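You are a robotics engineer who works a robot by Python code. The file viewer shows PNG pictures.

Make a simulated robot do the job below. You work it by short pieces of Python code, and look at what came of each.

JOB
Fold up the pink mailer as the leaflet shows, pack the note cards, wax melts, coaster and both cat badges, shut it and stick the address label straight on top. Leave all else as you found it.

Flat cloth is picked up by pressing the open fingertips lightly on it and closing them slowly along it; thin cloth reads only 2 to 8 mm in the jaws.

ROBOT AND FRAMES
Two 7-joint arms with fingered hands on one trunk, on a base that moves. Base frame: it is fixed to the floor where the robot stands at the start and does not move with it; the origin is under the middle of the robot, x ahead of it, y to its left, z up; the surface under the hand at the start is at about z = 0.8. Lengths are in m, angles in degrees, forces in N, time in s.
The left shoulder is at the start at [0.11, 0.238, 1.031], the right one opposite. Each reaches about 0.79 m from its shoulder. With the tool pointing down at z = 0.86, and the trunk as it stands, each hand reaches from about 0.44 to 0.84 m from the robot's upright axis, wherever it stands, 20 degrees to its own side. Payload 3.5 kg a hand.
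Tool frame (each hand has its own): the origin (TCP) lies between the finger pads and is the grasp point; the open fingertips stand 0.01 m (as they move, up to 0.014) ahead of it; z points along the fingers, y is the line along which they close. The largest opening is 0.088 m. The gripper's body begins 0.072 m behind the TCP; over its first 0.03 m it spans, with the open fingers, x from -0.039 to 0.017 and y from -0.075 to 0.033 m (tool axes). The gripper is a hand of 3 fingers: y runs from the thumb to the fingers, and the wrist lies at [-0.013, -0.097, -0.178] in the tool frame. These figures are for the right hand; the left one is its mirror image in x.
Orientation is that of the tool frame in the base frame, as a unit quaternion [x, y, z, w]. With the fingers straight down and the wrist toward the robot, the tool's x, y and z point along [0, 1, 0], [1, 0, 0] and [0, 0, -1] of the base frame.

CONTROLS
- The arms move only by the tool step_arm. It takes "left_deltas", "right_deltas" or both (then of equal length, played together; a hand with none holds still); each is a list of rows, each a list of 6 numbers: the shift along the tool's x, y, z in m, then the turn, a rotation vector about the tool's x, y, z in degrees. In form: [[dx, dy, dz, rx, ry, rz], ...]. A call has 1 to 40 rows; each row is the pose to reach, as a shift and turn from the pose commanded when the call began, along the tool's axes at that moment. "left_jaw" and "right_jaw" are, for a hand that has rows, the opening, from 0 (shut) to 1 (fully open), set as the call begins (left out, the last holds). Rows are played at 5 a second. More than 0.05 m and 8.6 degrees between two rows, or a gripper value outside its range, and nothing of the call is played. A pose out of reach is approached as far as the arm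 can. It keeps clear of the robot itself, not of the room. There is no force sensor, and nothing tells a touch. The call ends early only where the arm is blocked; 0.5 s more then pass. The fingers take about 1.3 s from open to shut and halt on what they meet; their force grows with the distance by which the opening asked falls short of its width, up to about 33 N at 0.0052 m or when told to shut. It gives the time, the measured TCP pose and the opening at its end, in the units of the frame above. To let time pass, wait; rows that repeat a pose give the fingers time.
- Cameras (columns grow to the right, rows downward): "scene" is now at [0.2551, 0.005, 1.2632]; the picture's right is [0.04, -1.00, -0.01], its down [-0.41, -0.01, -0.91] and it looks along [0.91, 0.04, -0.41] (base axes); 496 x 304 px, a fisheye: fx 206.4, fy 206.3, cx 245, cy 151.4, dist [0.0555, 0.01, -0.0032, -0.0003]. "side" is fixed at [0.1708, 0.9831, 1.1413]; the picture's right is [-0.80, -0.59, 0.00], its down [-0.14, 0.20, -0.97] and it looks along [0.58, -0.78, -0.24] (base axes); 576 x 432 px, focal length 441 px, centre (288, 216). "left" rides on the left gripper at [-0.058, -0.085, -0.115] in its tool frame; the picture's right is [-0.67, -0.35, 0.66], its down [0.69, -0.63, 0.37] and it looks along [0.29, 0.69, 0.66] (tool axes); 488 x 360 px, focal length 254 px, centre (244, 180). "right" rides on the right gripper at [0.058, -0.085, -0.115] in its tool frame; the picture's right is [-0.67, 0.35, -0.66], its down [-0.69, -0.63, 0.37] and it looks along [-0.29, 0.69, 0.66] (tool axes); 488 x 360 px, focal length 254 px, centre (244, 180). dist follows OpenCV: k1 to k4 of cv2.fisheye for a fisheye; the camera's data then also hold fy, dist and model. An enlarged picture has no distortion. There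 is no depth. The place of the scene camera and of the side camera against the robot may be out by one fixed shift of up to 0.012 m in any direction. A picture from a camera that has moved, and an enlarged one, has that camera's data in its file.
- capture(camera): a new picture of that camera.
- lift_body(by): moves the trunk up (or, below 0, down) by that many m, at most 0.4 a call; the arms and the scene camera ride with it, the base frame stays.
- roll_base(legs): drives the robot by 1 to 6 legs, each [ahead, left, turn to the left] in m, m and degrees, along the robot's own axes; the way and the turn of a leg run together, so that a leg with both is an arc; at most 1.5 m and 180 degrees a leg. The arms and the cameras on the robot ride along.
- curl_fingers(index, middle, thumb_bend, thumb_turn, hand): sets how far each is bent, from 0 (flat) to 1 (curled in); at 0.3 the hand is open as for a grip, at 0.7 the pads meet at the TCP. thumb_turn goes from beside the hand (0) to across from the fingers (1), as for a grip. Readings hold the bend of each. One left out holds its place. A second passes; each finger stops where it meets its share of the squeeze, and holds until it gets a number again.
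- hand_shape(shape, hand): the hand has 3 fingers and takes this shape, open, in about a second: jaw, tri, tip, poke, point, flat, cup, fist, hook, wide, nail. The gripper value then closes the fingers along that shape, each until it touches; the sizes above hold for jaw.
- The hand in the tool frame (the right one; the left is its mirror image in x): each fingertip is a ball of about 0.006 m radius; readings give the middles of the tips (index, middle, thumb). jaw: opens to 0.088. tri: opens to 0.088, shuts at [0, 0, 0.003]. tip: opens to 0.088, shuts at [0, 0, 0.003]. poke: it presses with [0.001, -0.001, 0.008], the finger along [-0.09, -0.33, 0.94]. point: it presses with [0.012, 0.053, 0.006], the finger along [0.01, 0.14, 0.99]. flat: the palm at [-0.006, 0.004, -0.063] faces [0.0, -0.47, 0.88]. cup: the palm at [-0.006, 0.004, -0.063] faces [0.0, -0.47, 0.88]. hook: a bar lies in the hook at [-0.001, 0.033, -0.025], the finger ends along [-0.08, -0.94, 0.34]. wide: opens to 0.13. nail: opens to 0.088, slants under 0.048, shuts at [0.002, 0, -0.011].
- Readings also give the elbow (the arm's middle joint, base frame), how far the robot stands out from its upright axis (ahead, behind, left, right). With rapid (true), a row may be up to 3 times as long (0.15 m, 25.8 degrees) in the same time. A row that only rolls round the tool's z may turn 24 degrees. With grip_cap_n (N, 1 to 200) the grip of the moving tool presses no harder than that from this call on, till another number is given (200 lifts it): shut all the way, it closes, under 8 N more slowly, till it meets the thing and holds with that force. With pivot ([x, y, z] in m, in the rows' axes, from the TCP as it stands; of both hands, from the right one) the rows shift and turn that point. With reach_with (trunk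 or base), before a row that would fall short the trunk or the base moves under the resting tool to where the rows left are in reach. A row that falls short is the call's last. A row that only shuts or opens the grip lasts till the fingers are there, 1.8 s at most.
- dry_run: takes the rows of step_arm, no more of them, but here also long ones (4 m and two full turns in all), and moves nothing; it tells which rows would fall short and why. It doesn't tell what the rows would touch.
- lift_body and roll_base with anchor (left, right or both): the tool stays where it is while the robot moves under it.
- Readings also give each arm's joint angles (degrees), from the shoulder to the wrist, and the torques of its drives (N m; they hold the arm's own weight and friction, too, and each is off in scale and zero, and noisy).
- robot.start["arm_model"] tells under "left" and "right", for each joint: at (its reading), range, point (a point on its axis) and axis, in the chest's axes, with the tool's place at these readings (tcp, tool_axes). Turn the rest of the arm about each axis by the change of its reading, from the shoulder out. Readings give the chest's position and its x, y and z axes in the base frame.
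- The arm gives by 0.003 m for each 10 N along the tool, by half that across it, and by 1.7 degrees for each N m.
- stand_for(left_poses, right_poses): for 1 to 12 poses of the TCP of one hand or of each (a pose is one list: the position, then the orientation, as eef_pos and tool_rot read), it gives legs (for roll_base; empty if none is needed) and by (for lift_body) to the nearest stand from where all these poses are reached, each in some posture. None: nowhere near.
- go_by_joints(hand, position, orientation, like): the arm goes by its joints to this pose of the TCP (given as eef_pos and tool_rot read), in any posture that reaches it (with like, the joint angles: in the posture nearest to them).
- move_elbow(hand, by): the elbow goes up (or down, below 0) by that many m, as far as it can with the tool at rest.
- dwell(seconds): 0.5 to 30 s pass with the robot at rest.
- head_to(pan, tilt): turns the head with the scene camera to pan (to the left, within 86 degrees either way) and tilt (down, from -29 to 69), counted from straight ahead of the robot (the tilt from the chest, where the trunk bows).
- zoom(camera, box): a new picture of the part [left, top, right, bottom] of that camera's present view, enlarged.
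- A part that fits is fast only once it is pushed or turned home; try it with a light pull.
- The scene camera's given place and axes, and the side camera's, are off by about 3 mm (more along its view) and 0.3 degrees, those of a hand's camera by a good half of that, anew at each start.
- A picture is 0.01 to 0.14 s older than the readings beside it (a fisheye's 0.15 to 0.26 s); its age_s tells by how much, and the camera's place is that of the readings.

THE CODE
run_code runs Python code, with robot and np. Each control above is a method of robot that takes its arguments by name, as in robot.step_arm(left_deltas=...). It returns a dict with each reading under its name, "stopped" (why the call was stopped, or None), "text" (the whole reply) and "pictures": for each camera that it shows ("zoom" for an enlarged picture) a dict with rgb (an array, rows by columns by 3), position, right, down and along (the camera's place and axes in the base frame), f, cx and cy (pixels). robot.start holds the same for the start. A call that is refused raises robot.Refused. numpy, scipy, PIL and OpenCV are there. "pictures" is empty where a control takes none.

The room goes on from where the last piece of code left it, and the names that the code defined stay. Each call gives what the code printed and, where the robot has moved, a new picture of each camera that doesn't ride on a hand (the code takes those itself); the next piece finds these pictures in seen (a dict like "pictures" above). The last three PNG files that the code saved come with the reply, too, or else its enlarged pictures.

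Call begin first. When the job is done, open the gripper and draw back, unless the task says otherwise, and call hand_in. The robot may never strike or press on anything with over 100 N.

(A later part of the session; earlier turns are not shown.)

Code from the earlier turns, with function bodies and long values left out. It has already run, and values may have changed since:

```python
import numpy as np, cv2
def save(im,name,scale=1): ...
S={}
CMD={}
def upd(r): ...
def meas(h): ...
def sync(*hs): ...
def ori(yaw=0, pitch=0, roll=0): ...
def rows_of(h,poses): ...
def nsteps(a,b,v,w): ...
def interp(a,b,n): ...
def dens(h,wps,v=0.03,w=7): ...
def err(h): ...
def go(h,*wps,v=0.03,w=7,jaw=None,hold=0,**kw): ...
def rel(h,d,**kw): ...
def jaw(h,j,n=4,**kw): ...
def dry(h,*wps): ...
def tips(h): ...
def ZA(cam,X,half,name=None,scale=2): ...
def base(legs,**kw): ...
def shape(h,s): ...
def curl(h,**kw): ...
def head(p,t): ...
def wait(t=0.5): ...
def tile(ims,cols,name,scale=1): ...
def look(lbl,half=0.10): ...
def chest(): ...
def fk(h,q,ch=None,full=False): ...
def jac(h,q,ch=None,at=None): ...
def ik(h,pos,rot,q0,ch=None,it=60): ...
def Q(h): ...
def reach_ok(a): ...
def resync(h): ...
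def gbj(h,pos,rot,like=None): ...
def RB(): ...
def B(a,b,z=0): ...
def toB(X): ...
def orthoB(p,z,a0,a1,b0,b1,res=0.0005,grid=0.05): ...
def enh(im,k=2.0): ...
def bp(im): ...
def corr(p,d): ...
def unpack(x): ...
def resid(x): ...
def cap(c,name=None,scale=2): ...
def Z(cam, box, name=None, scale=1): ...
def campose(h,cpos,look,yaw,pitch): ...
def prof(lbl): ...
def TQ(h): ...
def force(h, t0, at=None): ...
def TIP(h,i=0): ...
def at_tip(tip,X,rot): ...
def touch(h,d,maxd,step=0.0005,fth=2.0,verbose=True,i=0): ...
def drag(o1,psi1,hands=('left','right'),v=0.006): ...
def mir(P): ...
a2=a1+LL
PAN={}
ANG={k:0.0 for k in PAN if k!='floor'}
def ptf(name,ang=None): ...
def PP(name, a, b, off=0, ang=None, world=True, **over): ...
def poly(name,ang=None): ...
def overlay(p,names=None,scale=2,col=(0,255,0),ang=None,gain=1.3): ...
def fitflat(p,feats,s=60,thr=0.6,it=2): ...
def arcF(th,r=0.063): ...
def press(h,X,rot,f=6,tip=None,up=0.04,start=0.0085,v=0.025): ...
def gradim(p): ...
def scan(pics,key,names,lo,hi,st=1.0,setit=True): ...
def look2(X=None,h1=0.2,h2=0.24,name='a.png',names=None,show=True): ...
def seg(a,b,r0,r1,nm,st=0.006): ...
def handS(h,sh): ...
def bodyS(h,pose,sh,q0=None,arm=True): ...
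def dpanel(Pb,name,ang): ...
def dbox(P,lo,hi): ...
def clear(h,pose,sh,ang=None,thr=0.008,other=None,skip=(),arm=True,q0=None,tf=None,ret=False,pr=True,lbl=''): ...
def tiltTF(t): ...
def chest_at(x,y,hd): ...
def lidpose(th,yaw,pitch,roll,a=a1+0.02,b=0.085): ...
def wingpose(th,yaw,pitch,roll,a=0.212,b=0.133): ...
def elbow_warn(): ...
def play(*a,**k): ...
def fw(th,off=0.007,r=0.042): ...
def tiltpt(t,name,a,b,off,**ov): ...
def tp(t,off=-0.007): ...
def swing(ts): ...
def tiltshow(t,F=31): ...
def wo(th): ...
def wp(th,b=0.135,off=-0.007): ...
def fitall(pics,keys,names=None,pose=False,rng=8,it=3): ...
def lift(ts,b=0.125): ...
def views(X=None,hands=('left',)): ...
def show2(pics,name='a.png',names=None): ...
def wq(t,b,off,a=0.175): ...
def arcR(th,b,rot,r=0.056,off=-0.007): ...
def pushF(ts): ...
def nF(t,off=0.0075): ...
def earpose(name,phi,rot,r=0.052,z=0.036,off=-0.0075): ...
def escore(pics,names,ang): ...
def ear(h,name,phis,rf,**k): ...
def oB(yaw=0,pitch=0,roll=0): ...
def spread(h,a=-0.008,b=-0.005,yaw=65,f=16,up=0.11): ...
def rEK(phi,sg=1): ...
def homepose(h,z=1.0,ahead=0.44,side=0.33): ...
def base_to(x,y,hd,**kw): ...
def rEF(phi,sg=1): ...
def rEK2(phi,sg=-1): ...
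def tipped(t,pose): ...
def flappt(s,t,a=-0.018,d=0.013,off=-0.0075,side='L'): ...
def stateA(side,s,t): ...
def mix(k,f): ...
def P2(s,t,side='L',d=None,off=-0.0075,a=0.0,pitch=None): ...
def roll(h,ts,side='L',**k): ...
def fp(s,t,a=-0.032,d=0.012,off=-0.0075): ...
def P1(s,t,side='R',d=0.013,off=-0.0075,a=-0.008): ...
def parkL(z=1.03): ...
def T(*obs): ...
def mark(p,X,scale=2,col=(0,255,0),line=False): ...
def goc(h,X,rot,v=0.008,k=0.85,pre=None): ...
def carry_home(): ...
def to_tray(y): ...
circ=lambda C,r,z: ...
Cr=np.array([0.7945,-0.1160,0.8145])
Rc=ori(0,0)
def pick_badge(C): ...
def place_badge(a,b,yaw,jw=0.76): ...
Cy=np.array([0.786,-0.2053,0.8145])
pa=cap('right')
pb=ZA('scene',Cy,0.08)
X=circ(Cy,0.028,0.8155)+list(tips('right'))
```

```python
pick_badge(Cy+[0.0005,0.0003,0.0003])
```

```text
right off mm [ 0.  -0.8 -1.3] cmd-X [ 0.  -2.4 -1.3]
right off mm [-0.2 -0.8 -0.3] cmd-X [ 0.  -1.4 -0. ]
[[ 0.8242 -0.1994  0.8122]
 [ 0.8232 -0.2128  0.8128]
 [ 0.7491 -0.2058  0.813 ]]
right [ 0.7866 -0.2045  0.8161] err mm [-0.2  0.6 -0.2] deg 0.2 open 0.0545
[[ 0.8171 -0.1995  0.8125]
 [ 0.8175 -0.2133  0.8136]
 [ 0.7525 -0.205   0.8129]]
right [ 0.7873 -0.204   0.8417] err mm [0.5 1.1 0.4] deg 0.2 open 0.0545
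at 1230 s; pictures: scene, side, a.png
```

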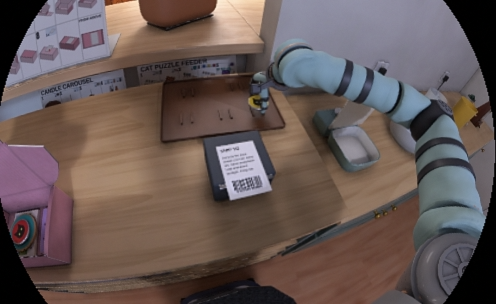

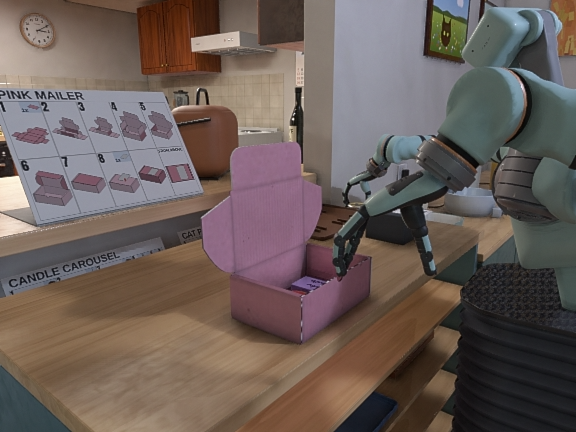

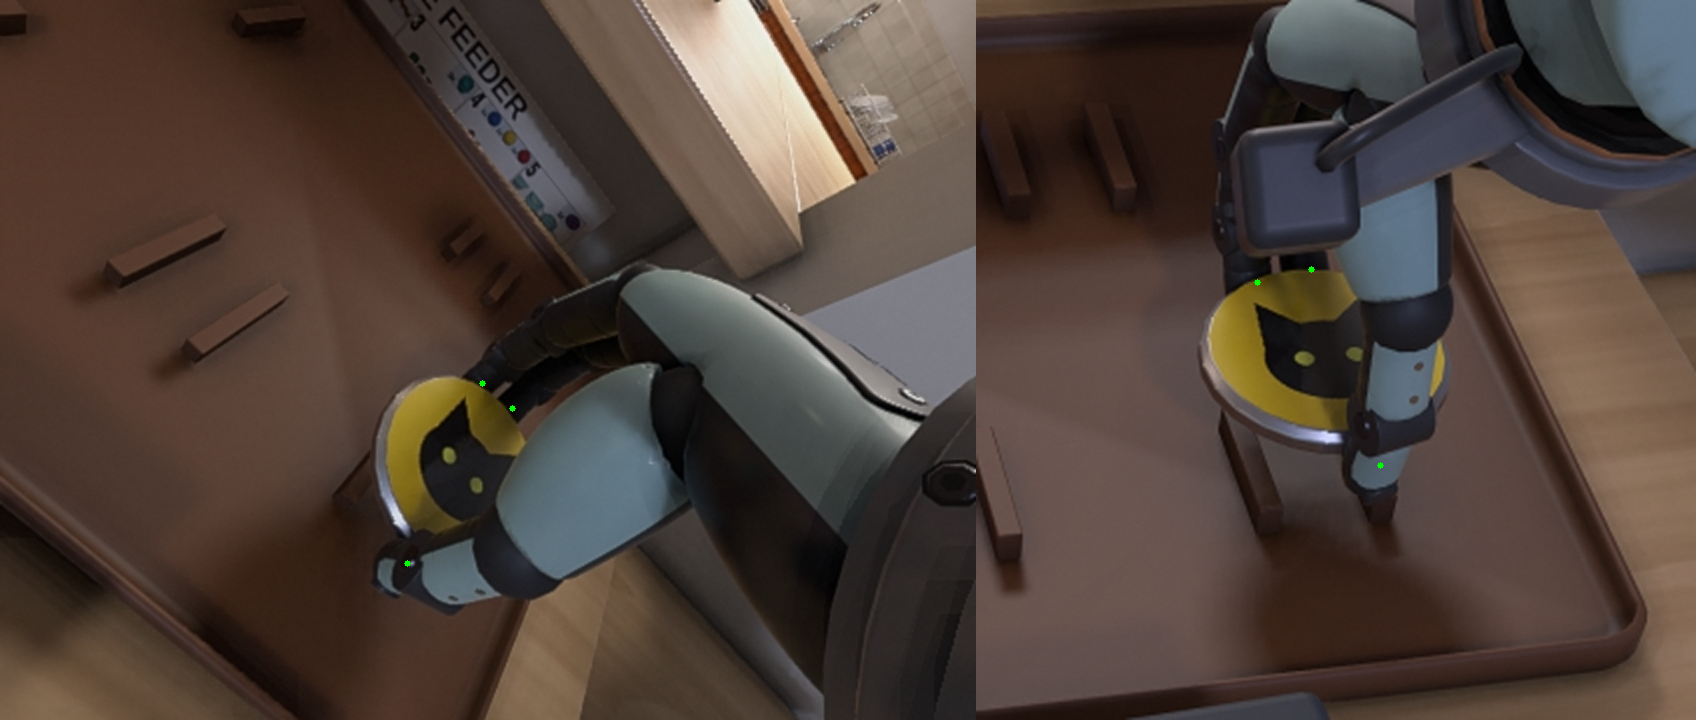

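```python
place_badge(0.008,-0.050,58,0.75)
```

```text
0.0511 [0.4562, -0.4531, 1.078]
None [0.0221, 0.3574, 0.2]
{'F': 89.5, 'K': 87.3} [0.57   0.3982 0.8   ] -0.96 score 0.429
held 0.0511
 right  {'floor': ('mtip', 14), 'eFR': ('t2', 14), 'SR': ('t2', 17), 'pR': ('t1', 14), 'IR': ('t2', 11), 'table': ('mtip', 17)}
right off mm [ 0.5  0.1 -0.7] cmd-X [-0.7  0.5  0.4]
True [ 10.2 -51.5  26.5] [array([ 22., -23.,  23.]), array([ 34., -29.,  24.]), array([ -7., -80.,  24.])]
right [0.5793 0.3466 0.8265] err mm [ 2.8 -2.  -0.9] deg 0.3 open 0.0521
right [0.5792 0.3464 0.8269] err mm [ 2.7 -2.2 -0.5] deg 0.3 open 0.0652
at 1255 s; pictures: scene, side, a.png
```

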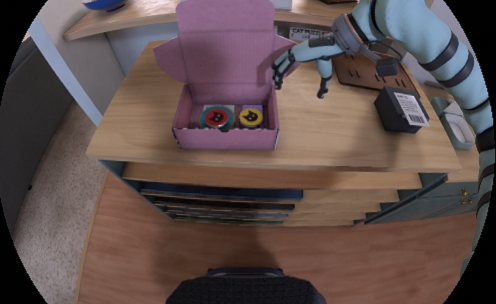

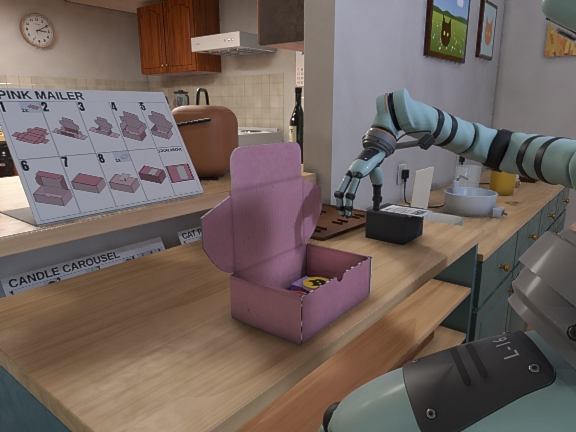

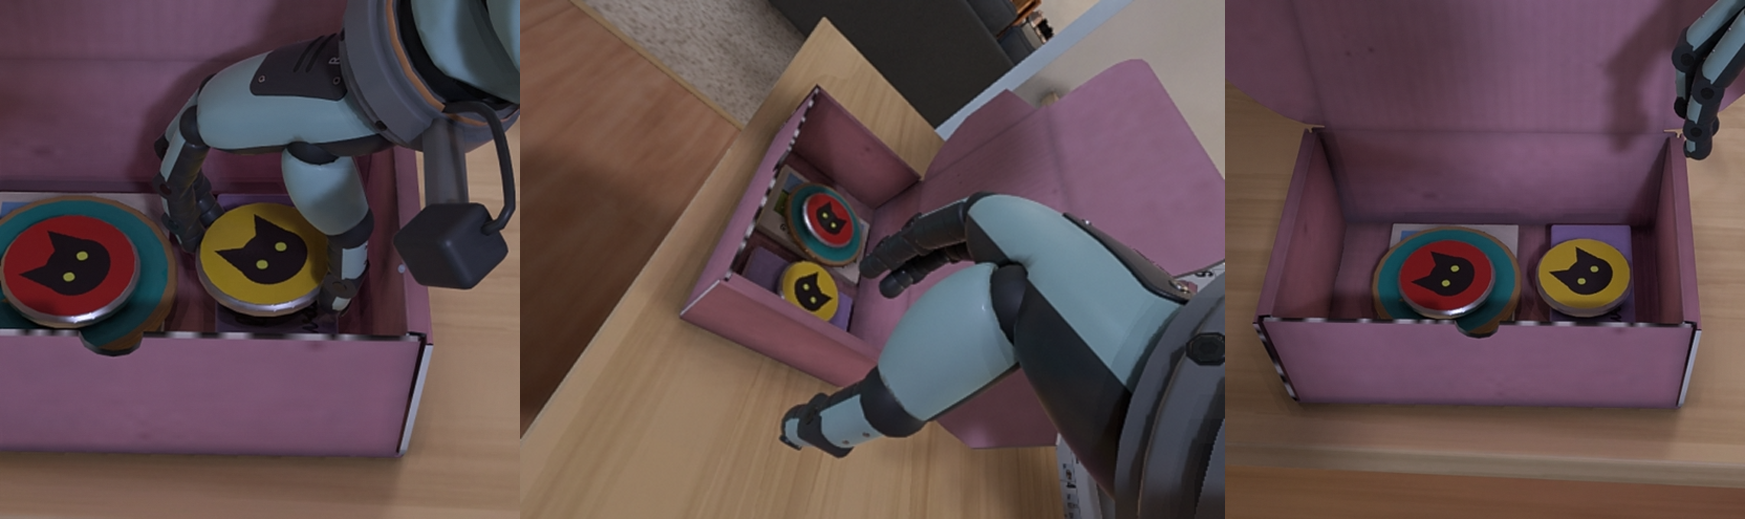

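```python
head(0,15)
z=ZA('scene',np.array([1.03,0.42,0.985]),0.14,'z.png')
z=ZA('side',np.array([1.03,0.40,0.99]),0.2,'b.png')
for k in ('K','lid','tuck','wL','wR','F'): print(k,PAN[k])
print(ANG)
import dis
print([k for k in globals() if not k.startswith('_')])
```

```text
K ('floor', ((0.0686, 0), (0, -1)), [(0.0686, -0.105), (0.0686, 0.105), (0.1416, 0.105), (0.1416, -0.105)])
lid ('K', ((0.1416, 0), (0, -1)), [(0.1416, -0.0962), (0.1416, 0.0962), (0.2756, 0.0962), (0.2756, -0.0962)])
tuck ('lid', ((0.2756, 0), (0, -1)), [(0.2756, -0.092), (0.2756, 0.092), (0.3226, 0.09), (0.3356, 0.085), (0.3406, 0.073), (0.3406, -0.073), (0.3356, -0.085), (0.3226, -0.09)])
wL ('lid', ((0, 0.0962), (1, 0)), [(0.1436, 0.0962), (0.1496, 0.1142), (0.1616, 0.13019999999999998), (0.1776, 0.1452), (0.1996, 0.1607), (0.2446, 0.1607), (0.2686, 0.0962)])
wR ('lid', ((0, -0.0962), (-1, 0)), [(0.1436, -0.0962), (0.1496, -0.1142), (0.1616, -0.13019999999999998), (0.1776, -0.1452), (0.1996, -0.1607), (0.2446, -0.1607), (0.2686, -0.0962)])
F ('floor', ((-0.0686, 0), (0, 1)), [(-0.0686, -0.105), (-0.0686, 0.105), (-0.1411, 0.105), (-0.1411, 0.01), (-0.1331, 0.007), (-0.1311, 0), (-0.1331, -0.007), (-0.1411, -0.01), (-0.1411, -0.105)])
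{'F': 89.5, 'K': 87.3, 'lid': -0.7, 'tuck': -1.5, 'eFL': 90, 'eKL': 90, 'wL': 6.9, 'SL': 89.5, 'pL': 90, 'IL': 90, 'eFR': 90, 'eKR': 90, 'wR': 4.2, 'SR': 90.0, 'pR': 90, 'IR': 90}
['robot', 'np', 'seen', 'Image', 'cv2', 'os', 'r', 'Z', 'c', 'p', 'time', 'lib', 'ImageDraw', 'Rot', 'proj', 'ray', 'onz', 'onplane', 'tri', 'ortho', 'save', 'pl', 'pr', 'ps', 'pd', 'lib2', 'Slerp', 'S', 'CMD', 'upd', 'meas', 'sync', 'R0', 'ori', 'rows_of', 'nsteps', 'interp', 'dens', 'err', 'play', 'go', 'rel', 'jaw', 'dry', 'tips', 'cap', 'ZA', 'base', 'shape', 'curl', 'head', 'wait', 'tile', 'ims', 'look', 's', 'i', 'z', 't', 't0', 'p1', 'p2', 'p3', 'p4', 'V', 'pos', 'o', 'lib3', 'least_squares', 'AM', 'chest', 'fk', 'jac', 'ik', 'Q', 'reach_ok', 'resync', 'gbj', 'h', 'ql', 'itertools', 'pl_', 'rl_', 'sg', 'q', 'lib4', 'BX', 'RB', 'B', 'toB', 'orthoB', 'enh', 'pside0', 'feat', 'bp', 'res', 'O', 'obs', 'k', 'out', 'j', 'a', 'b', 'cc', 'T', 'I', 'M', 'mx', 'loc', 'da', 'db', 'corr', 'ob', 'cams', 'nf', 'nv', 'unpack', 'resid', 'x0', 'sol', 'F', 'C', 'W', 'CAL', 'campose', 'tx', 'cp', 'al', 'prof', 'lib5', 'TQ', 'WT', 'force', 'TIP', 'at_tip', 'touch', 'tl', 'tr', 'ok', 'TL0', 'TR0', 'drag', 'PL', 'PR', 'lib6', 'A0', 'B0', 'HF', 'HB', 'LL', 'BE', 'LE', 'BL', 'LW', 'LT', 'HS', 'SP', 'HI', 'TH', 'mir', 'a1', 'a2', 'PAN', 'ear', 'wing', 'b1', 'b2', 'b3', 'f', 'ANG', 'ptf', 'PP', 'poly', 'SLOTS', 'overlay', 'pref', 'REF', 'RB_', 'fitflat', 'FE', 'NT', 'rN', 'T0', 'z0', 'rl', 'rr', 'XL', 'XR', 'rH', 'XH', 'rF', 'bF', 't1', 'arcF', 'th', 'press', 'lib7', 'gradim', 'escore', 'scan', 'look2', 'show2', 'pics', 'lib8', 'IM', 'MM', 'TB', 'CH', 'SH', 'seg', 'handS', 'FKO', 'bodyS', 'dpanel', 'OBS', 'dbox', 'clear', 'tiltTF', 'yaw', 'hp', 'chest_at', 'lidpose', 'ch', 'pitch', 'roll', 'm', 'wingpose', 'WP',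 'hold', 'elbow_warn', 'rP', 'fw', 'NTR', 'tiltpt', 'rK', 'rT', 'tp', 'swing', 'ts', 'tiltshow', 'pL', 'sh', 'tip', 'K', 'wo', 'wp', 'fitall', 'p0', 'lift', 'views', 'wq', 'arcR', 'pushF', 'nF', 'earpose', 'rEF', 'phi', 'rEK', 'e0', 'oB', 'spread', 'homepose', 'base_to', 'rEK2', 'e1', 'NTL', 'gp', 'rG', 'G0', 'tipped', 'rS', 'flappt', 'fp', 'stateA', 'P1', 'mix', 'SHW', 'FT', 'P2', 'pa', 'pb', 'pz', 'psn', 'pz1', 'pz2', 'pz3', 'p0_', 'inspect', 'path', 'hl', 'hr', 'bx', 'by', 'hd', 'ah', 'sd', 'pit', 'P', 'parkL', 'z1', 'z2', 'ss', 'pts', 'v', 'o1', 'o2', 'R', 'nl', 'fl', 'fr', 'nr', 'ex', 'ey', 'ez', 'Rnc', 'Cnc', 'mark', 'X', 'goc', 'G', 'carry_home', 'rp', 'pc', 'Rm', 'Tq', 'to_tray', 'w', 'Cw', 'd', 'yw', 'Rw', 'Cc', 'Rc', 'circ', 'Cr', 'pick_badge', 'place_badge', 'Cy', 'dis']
at 1257 s; pictures: scene, side, z.png, b.png
```

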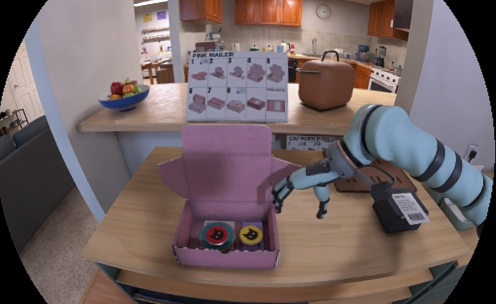

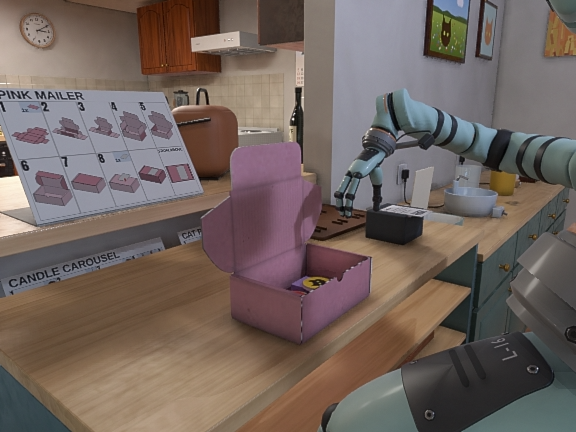

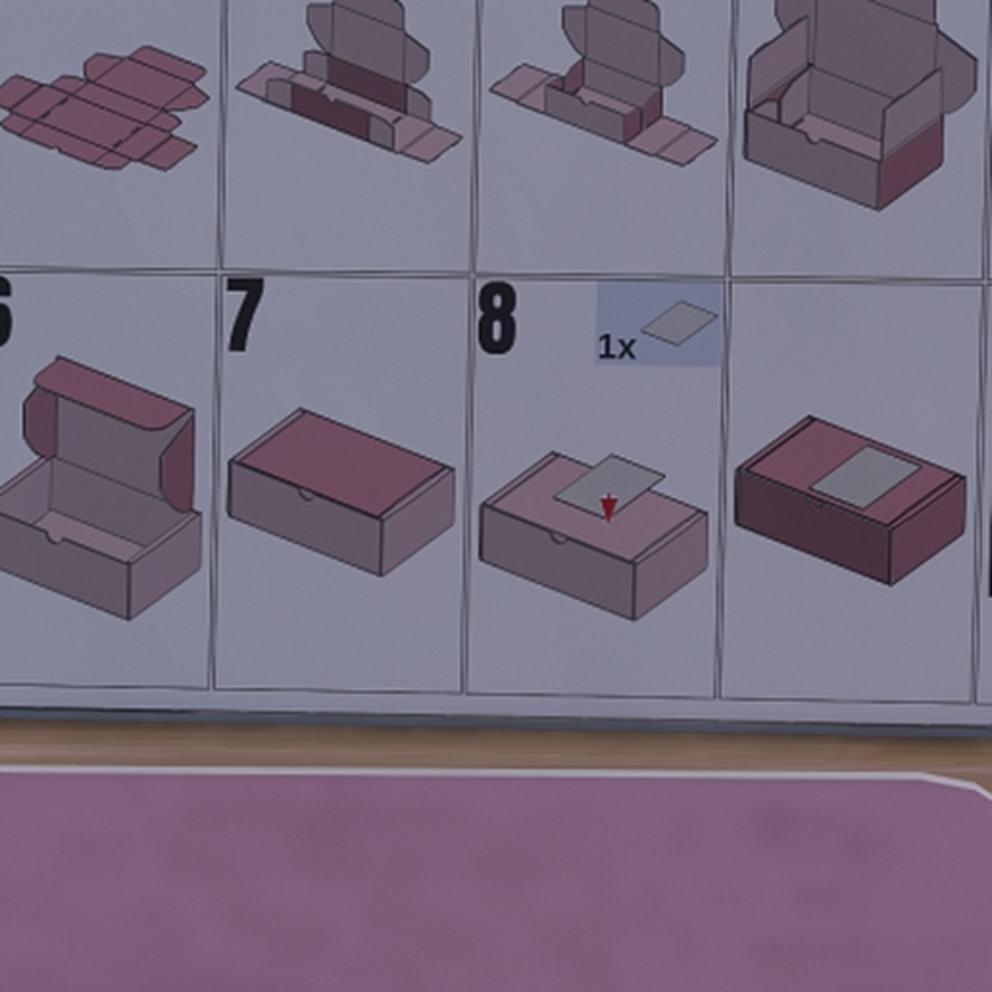

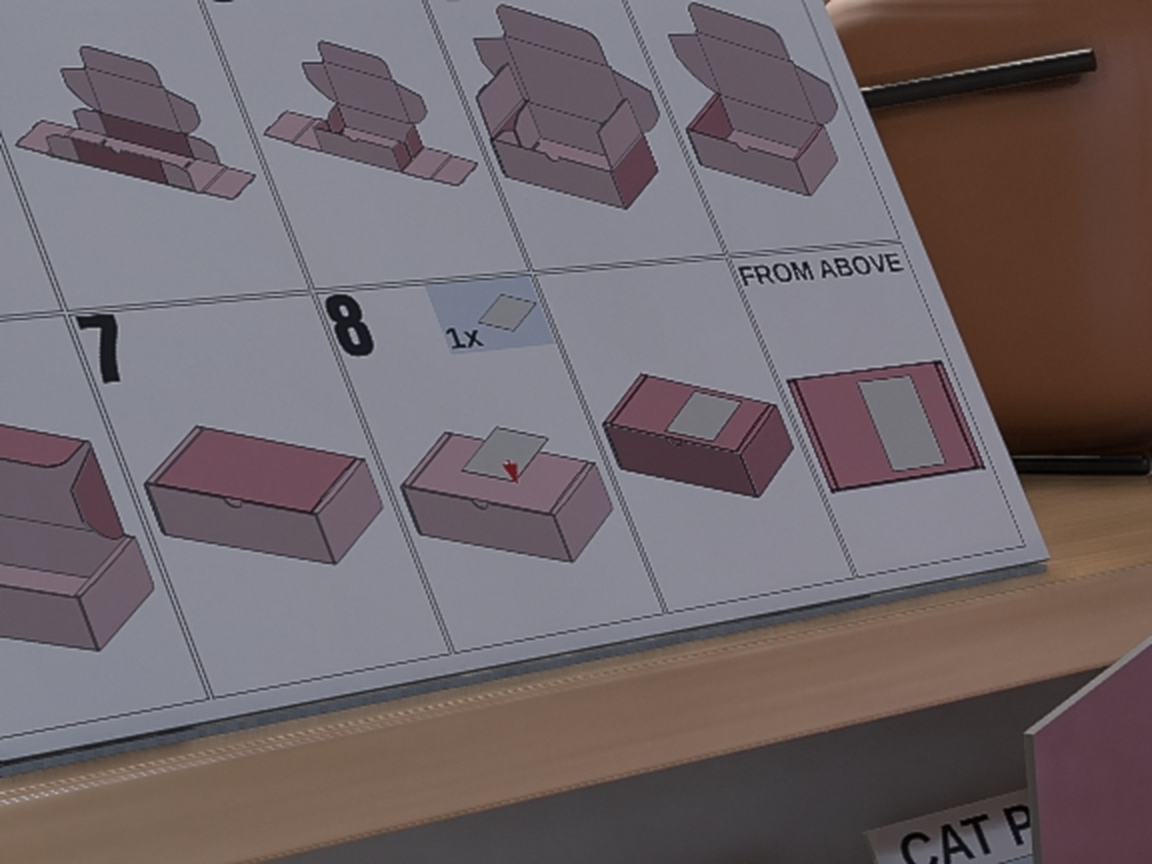

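```python
def tuckpose(th,lid=0.0,pitch=None,r=0.053,b=0.0,off=0.0,yaw=0):
    pitch=np.interp(th,[-2,15,40,70,90,110],[10,24,40,56,66,74]) if pitch is None else pitch
    return (PP('tuck',a2+r,b,off,tuck=th,lid=lid),oB(yaw,pitch))
TP=[tuckpose(t,l) for t,l in [(-1.5,-0.7),(15,4),(30,5),(50,4),(70,3),(90,3),(108,3)]]
for p in TP: print(np.round(toB(p[0])*1000))
print(S['robot x, y, heading'],S['chest position'])
print(robot.stand_for(right_poses=[list(p[0])+list(p[1].as_quat()) for p in TP])['text'])
dry('right',(B(-0.03,-0.1,0.33),oB(30,10)),(TP[0][0]+[0,0,0.05],TP[0][1]),*TP);
for t,p in zip((-1.5,50,90,108),(TP[0],TP[3],TP[5],TP[6])): clear('right',p,'shut',ang={**ANG,'tuck':t,'lid':3},thr=0.03)
```

```text
[ 85.   0. 261.]
[ 54.   0. 259.]
[ 38.   0. 253.]
[ 28.  -0. 241.]
[ 21.   0. 226.]
[ 18.  -0. 208.]
[ 21.  -0. 192.]
[0.0221, 0.3572, 0.2] [0.0783, 0.3564, 1.035]
legs: [[0.0, 0.075, 0.0]]
by: 0.0
every row is in reach
right fingertips at the last pose, as now bent (base frame): [[0.607, 0.4, 1.027], [0.606, 0.387, 1.027], [0.583, 0.396, 0.952]]
 right  {'tuck': ('t3', -7)}
 right  {'tuck': ('itip', -4)}
 right  {'tuck': ('itip', -3)}
 right  {'tuck': ('itip', -4)}
at 1257 s; pictures: scene, side
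```

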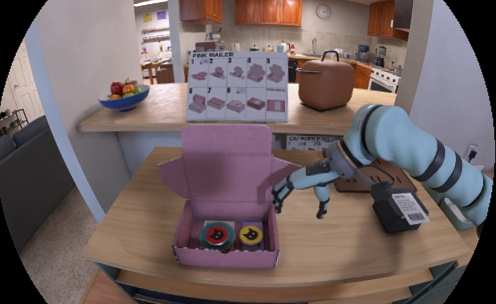

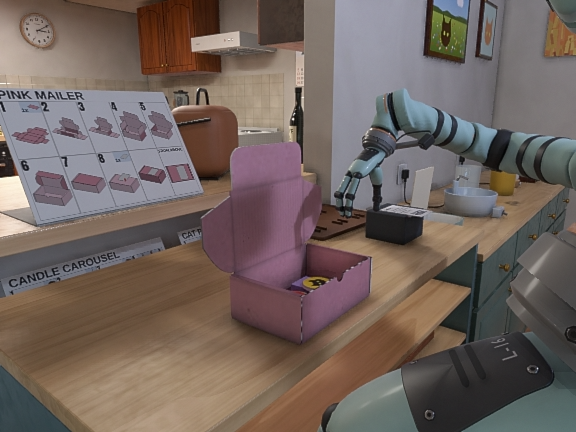

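```python
go('right',(B(-0.10,-0.2,0.2),oB(30,5)),v=0.03,quiet=True)
r=robot.lift_body(by=0.07); S.update(r); sync('right'); sync('left')
base_to(-0.04,0.40,0); head(0,30)
go('left',homepose('left',1.05),(B(-0.05,0.24,0.2),oB(-70,10)),v=0.04,quiet=True)
print(S['left_elbow'])
pics=views(hands=('left','right'))
fitall(pics,['K','lid','tuck','wL','wR'],names=['F','K','SR','SL','lid','wL','wR','tuck'],pose=True,rng=3)
TP=[tuckpose(t,l) for t,l in [(ANG['tuck'],ANG['lid']),(15,4),(30,5),(50,4),(70,3),(90,3),(108,3)]]
dry('right',(B(-0.03,-0.1,0.33),oB(20,10)),(TP[0][0]+[0,0,0.05],TP[0][1]),*TP);
jaw('right',0.45,n=2,quiet=True)
go('right',(B(-0.05,-0.1,0.33),oB(20,10)),(TP[0][0]+[0,0,0.05],TP[0][1]),v=0.03,hold=2)
goc('right',*TP[0],v=0.008)
print(S['right_elbow'])
pics=views(B(0.03,0,0.17),hands=('left','right'))
show2([pics[0],pics[1],pics[3]],names=['K','lid','tuck','wL','wR'])
```

```text
None [-0.0406, 0.3973, 0.3]
[0.2438, 0.846, 1.0502]
{'K': 87.7, 'lid': -0.6, 'tuck': -1.3, 'wL': 8.2, 'wR': 2.7} [0.57   0.3985 0.8   ] -0.96 score 0.441
every row is in reach
right fingertips at the last pose, as now bent (base frame): [[0.605, 0.402, 1.027], [0.604, 0.388, 1.027], [0.581, 0.397, 0.952]]
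right [0.6537 0.3962 1.1109] err mm [ 1.5 -0.9 -0.1] deg 0.1 open 0.0395
right off mm [-1.2 -0.6  1.7] cmd-X [-2.3  0.6  1.2]
[0.3458, 0.1599, 1.1732]
at 1275 s; pictures: scene, side
```

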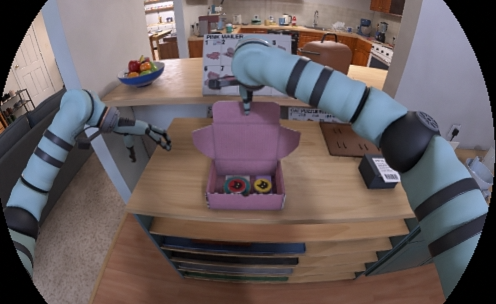

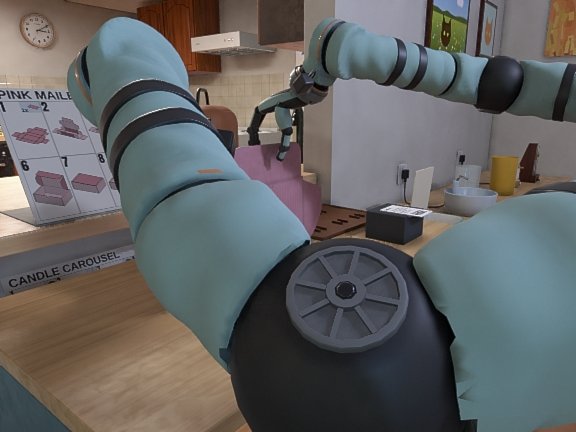

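```python
def show2(pics,name='a.png',names=None):
    H=min(650,int(1940/sum(p['rgb'].shape[1]/p['rgb'].shape[0] for p in pics)))
    ims=[overlay(p,names,scale=H/p['rgb'].shape[0]) for p in pics]; h=min(i.shape[0] for i in ims)
    save(np.hstack([i[:h] for i in ims]),name)
LIDN=['K','lid','tuck','wL','wR','F']
go('left',(B(0.0,0.27,0.14),oB(-80,25)),v=0.03,quiet=True); print(S['left_elbow'])
pics=views(B(0.03,0,0.17),hands=('left','right'))
show2(pics[:3],names=LIDN)
```

```text
[0.2781, 0.7969, 1.0307]
at 1276 s; pictures: scene, side, a.png
```

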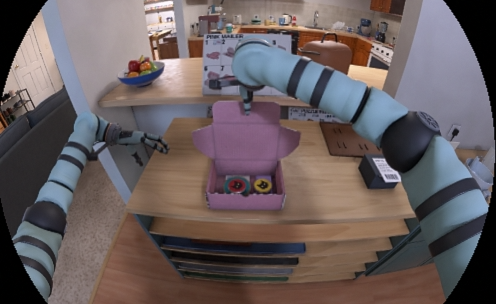

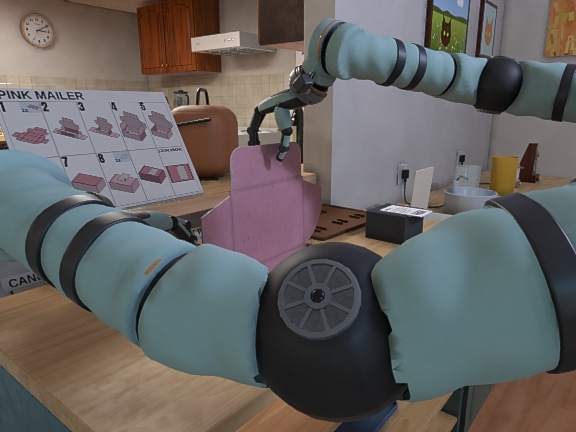

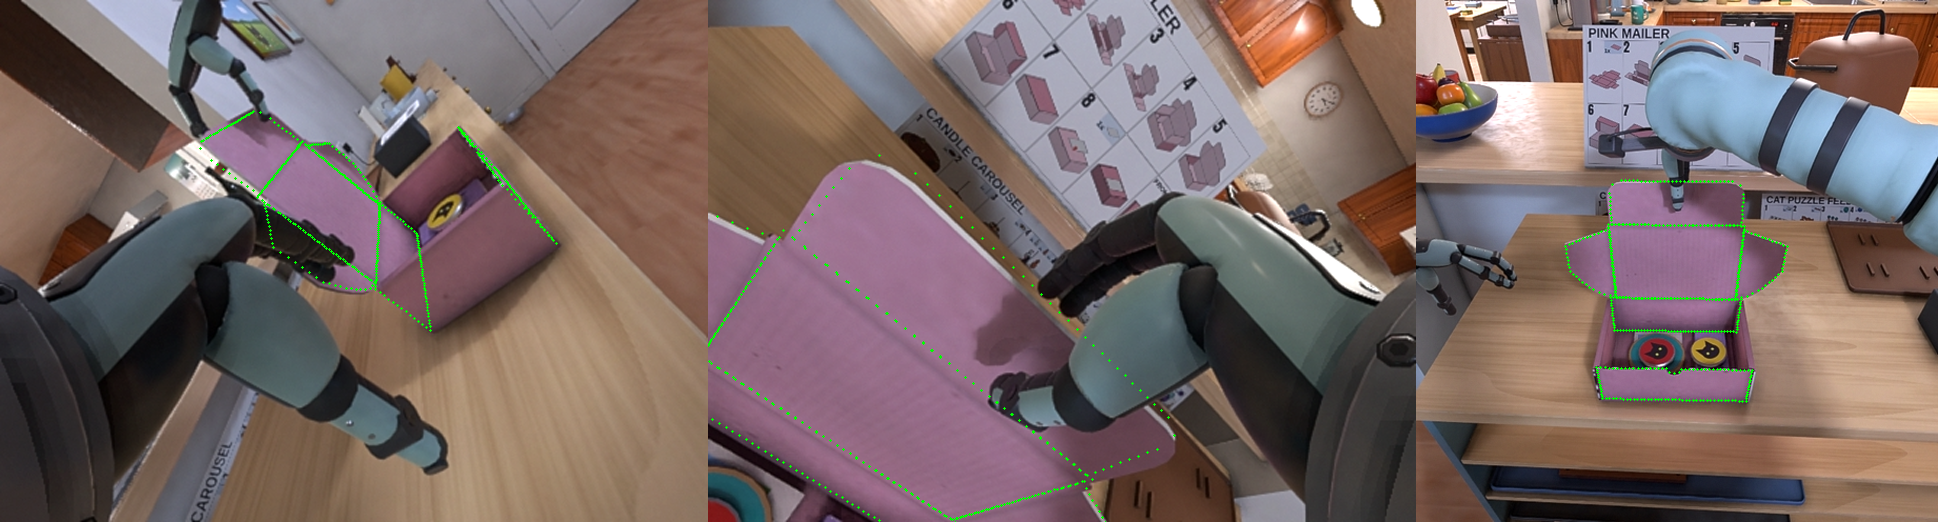

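```python
fitall(pics[:3],['K','lid','tuck'],names=LIDN,rng=4)
show2(pics[:2],names=LIDN,name='b.png')
P0=tuckpose(ANG['tuck'],ANG['lid'],r=0.051); print(np.round(toB(P0[0])*1000,1))
goc('right',*P0,v=0.004)
jaw('right',0.2,n=3,quiet=True); T0=TQ('right')
jaw('right',0,n=6,grip_cap_n=12); print(np.round(force('right',T0),1))
pics=views(B(0.03,0,0.17),hands=('left','right'))
show2(pics[:3],names=LIDN)
```

```text
{'K': 88.0, 'lid': 0.1, 'tuck': 1.1} [0.57   0.3985 0.8   ] -0.96 score 0.376
[ 76.3   0.  259.2]
right off mm [-0.2  0.4 -0.7] cmd-X [-1.3  1.1 -0.2]
right [0.6462 0.3976 1.0582] err mm [ 1.2 -0.7 -0.8] deg 0.3 open 0.0002
[ 0.5  0.2 -2.2]
at 1281 s; pictures: scene, side, b.png, a.png
```

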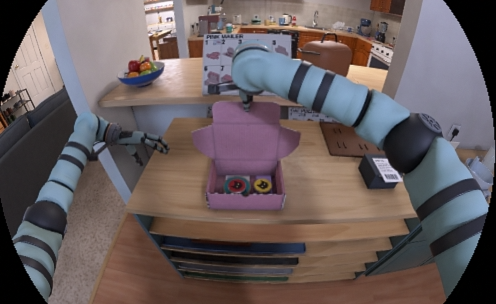

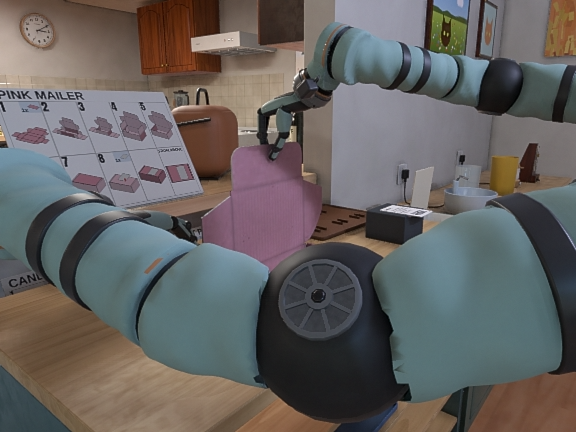

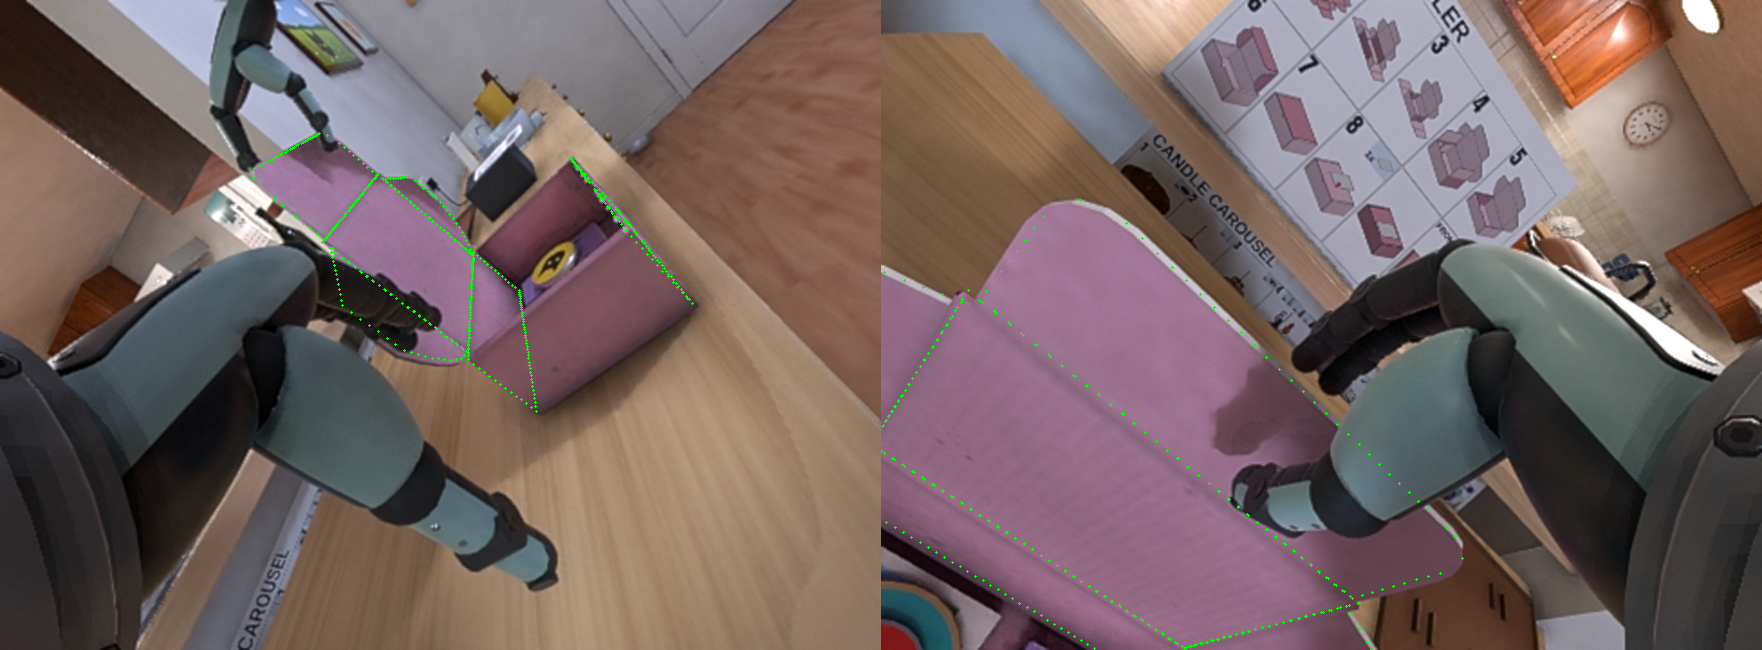

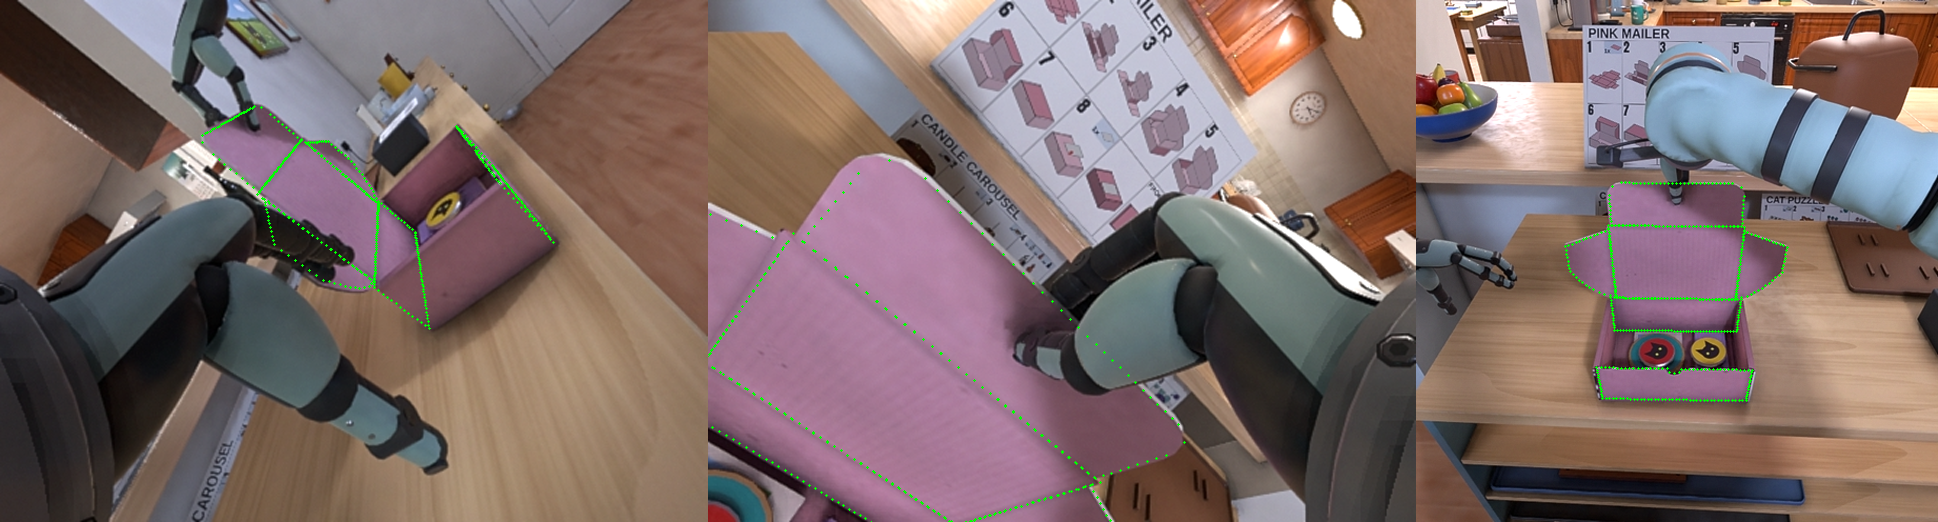

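```python
def tuckpose(th,lid=0.0,pitch=None,r=0.047,b=0.0,off=0.0,yaw=0):
    pitch=np.interp(th,[-2,15,40,70,90,110],[10,26,42,60,70,78]) if pitch is None else pitch
    return at_tip(np.array([0,0,0.003]),PP('tuck',a2+r,b,off,tuck=th,lid=lid),oB(yaw,pitch))
go('right',tuckpose(10,2),tuckpose(18,3),v=0.005,w=3,hold=1,quiet=True); print(np.round(force('right',T0),1))
go('right',tuckpose(30,4),tuckpose(45,4),v=0.004,w=3,hold=2,quiet=True); print(np.round(force('right',T0),1))
ANG.update(tuck=45,lid=4)
pics=views(B(0.03,0,0.17),hands=('left','right'))
fitall(pics[:3],['lid','tuck'],names=LIDN,rng=12,pose=True)
show2(pics[:3],names=LIDN)
```

```text
[-3.1 -0.2  3.5]
[-4.6  2.4 11.2]
{'lid': 13.0, 'tuck': 30.5} [0.57 0.4  0.8 ] -1.17 score 0.327
at 1284 s; pictures: scene, side, a.png
```

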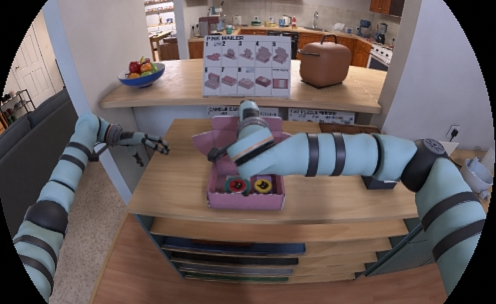

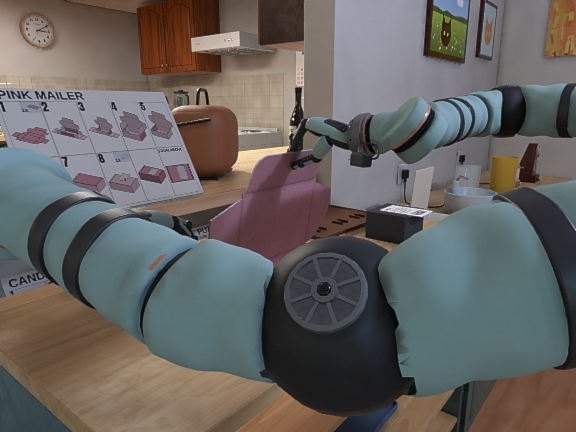

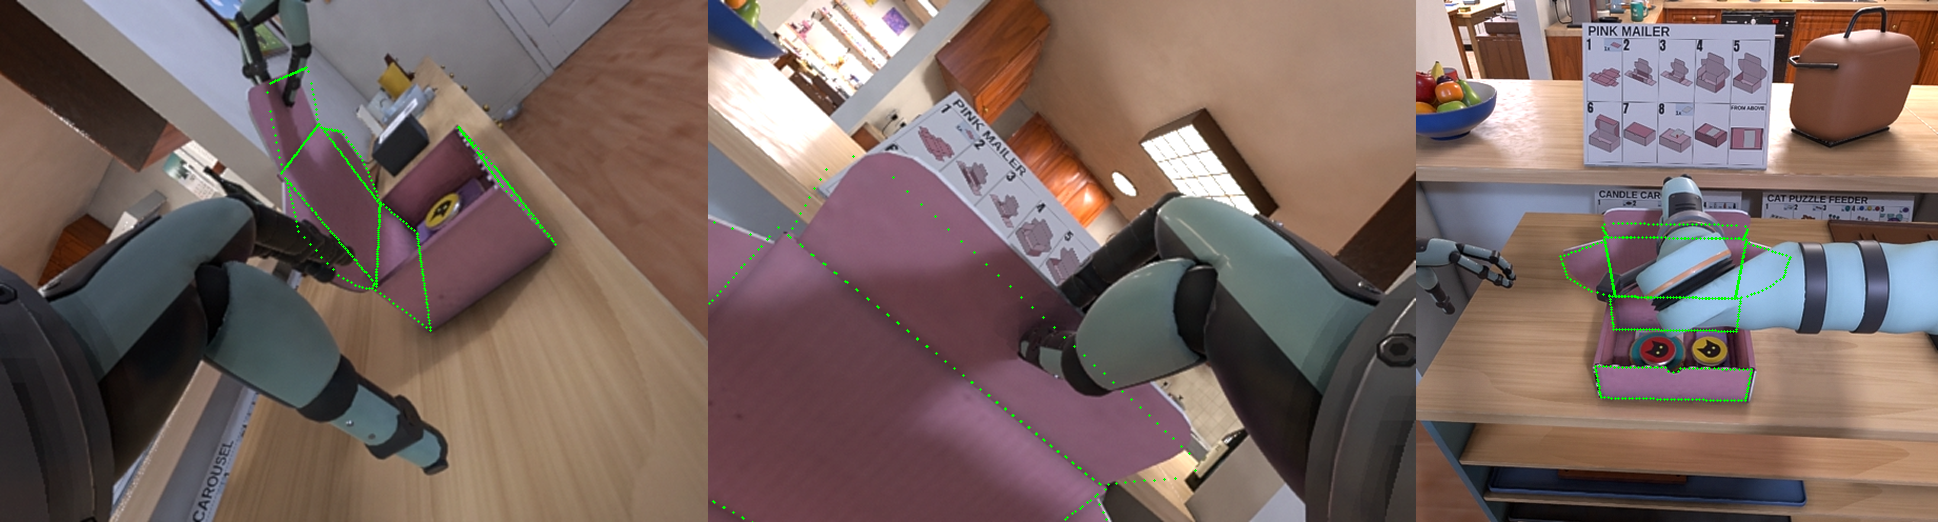

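```python
ANG.update(tuck=17); fitall(pics[:3],['tuck','lid'],names=LIDN,rng=8); print(err('right') if callable(err) else '')
go('right',tuckpose(55,2),tuckpose(65,1),v=0.003,w=3,hold=2,quiet=True); print(np.round(force('right',T0),1),S['right_opening'],[np.round(toB(t)*1000) for t in tips('right')])
ANG.update(tuck=50,lid=6)
pics=views(B(0.03,0,0.17),hands=('left','right'))
fitall(pics[:3],['tuck','lid'],names=LIDN,rng=16)
show2(pics[:3],names=LIDN)
```

```text
{'tuck': 15.2, 'lid': 13.0} [0.57 0.4  0.8 ] -1.17 score 0.349
(array([-2.47199339, -0.49863953,  5.90085554]), np.float64(0.6670767317960785))
[2.4 2.8 5.3] 0.0 [array([ 34.,   1., 235.]), array([ 33., -11., 237.]), array([ 27.,  -1., 229.])]
{'tuck': 54.0, 'lid': 4.0} [0.57 0.4  0.8 ] -1.17 score 0.327
at 1286 s; pictures: scene, side, a.png
```

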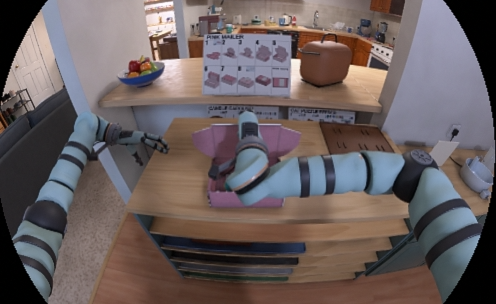

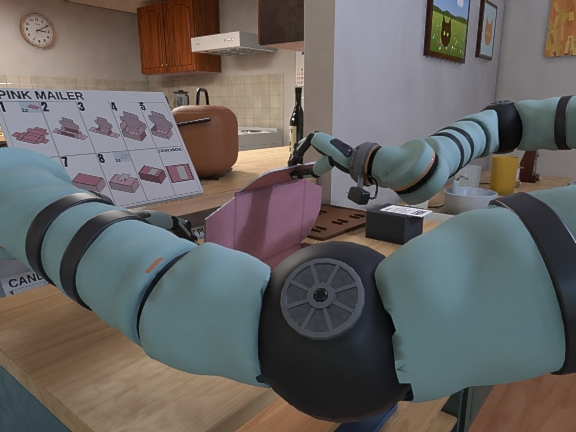

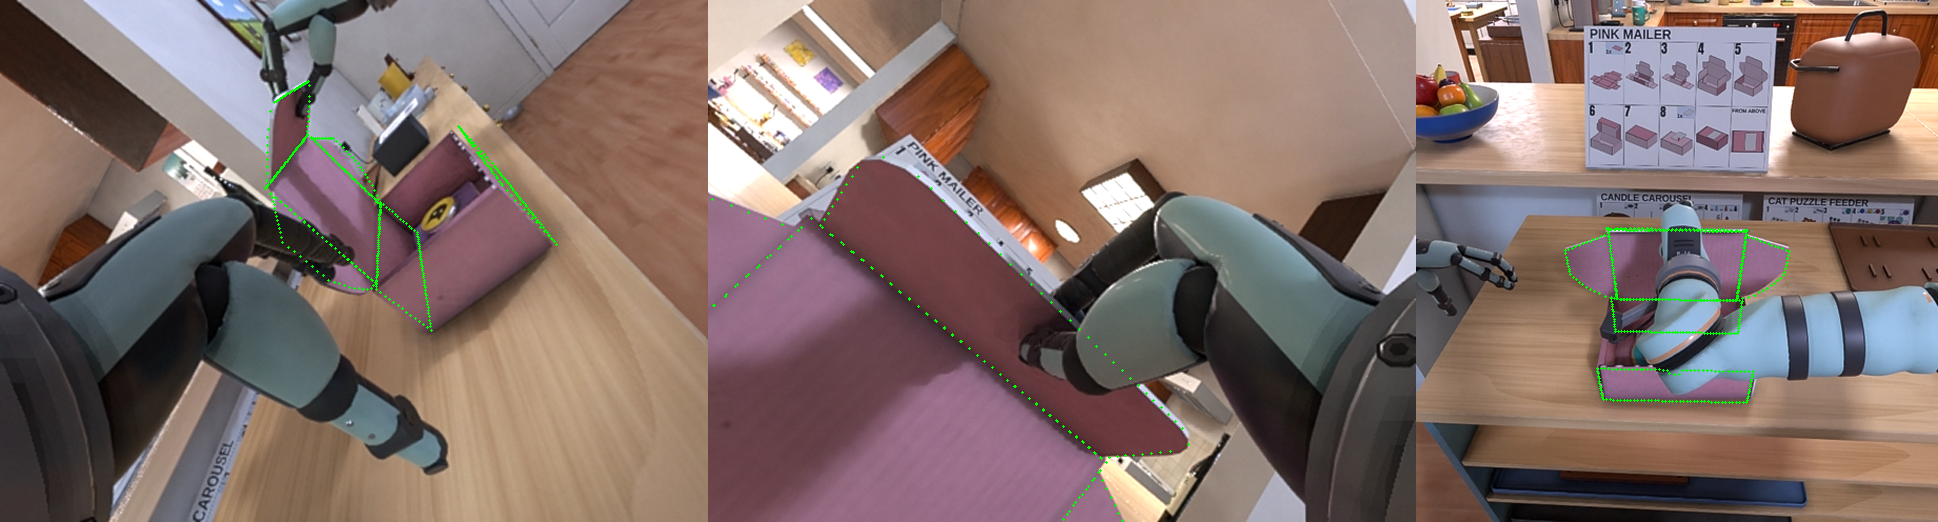

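```python
ALLN=['F','K','SR','SL','lid','wL','wR','tuck']
fitall(pics[:3],['tuck','lid'],names=ALLN,rng=4,pose=True)
go('right',tuckpose(75,5),tuckpose(90,6),v=0.003,w=3,hold=2,quiet=True); print(np.round(force('right',T0),1),S['right_opening'],[np.round(toB(t)*1000) for t in tips('right')],S['right_elbow'])
ANG.update(tuck=83,lid=7)
pics=views(B(0.03,0,0.17),hands=('left','right'))
fitall(pics[:3],['tuck','lid'],names=ALLN,rng=10,pose=True)
show2(pics[:3],names=ALLN)
```

```text
{'tuck': 52.8, 'lid': 6.5} [0.5765 0.4    0.8   ] 0.08 score 0.372
[5.  0.  8.5] 0.0 [array([ 15.,  -1., 211.]), array([ 15., -12., 213.]), array([ 10.,  -4., 202.])] [0.3371, 0.1156, 1.0709]
{'tuck': 84.2, 'lid': 8.2} [0.5765 0.397  0.8   ] 0.08 score 0.398
at 1289 s; pictures: scene, side, a.png
```

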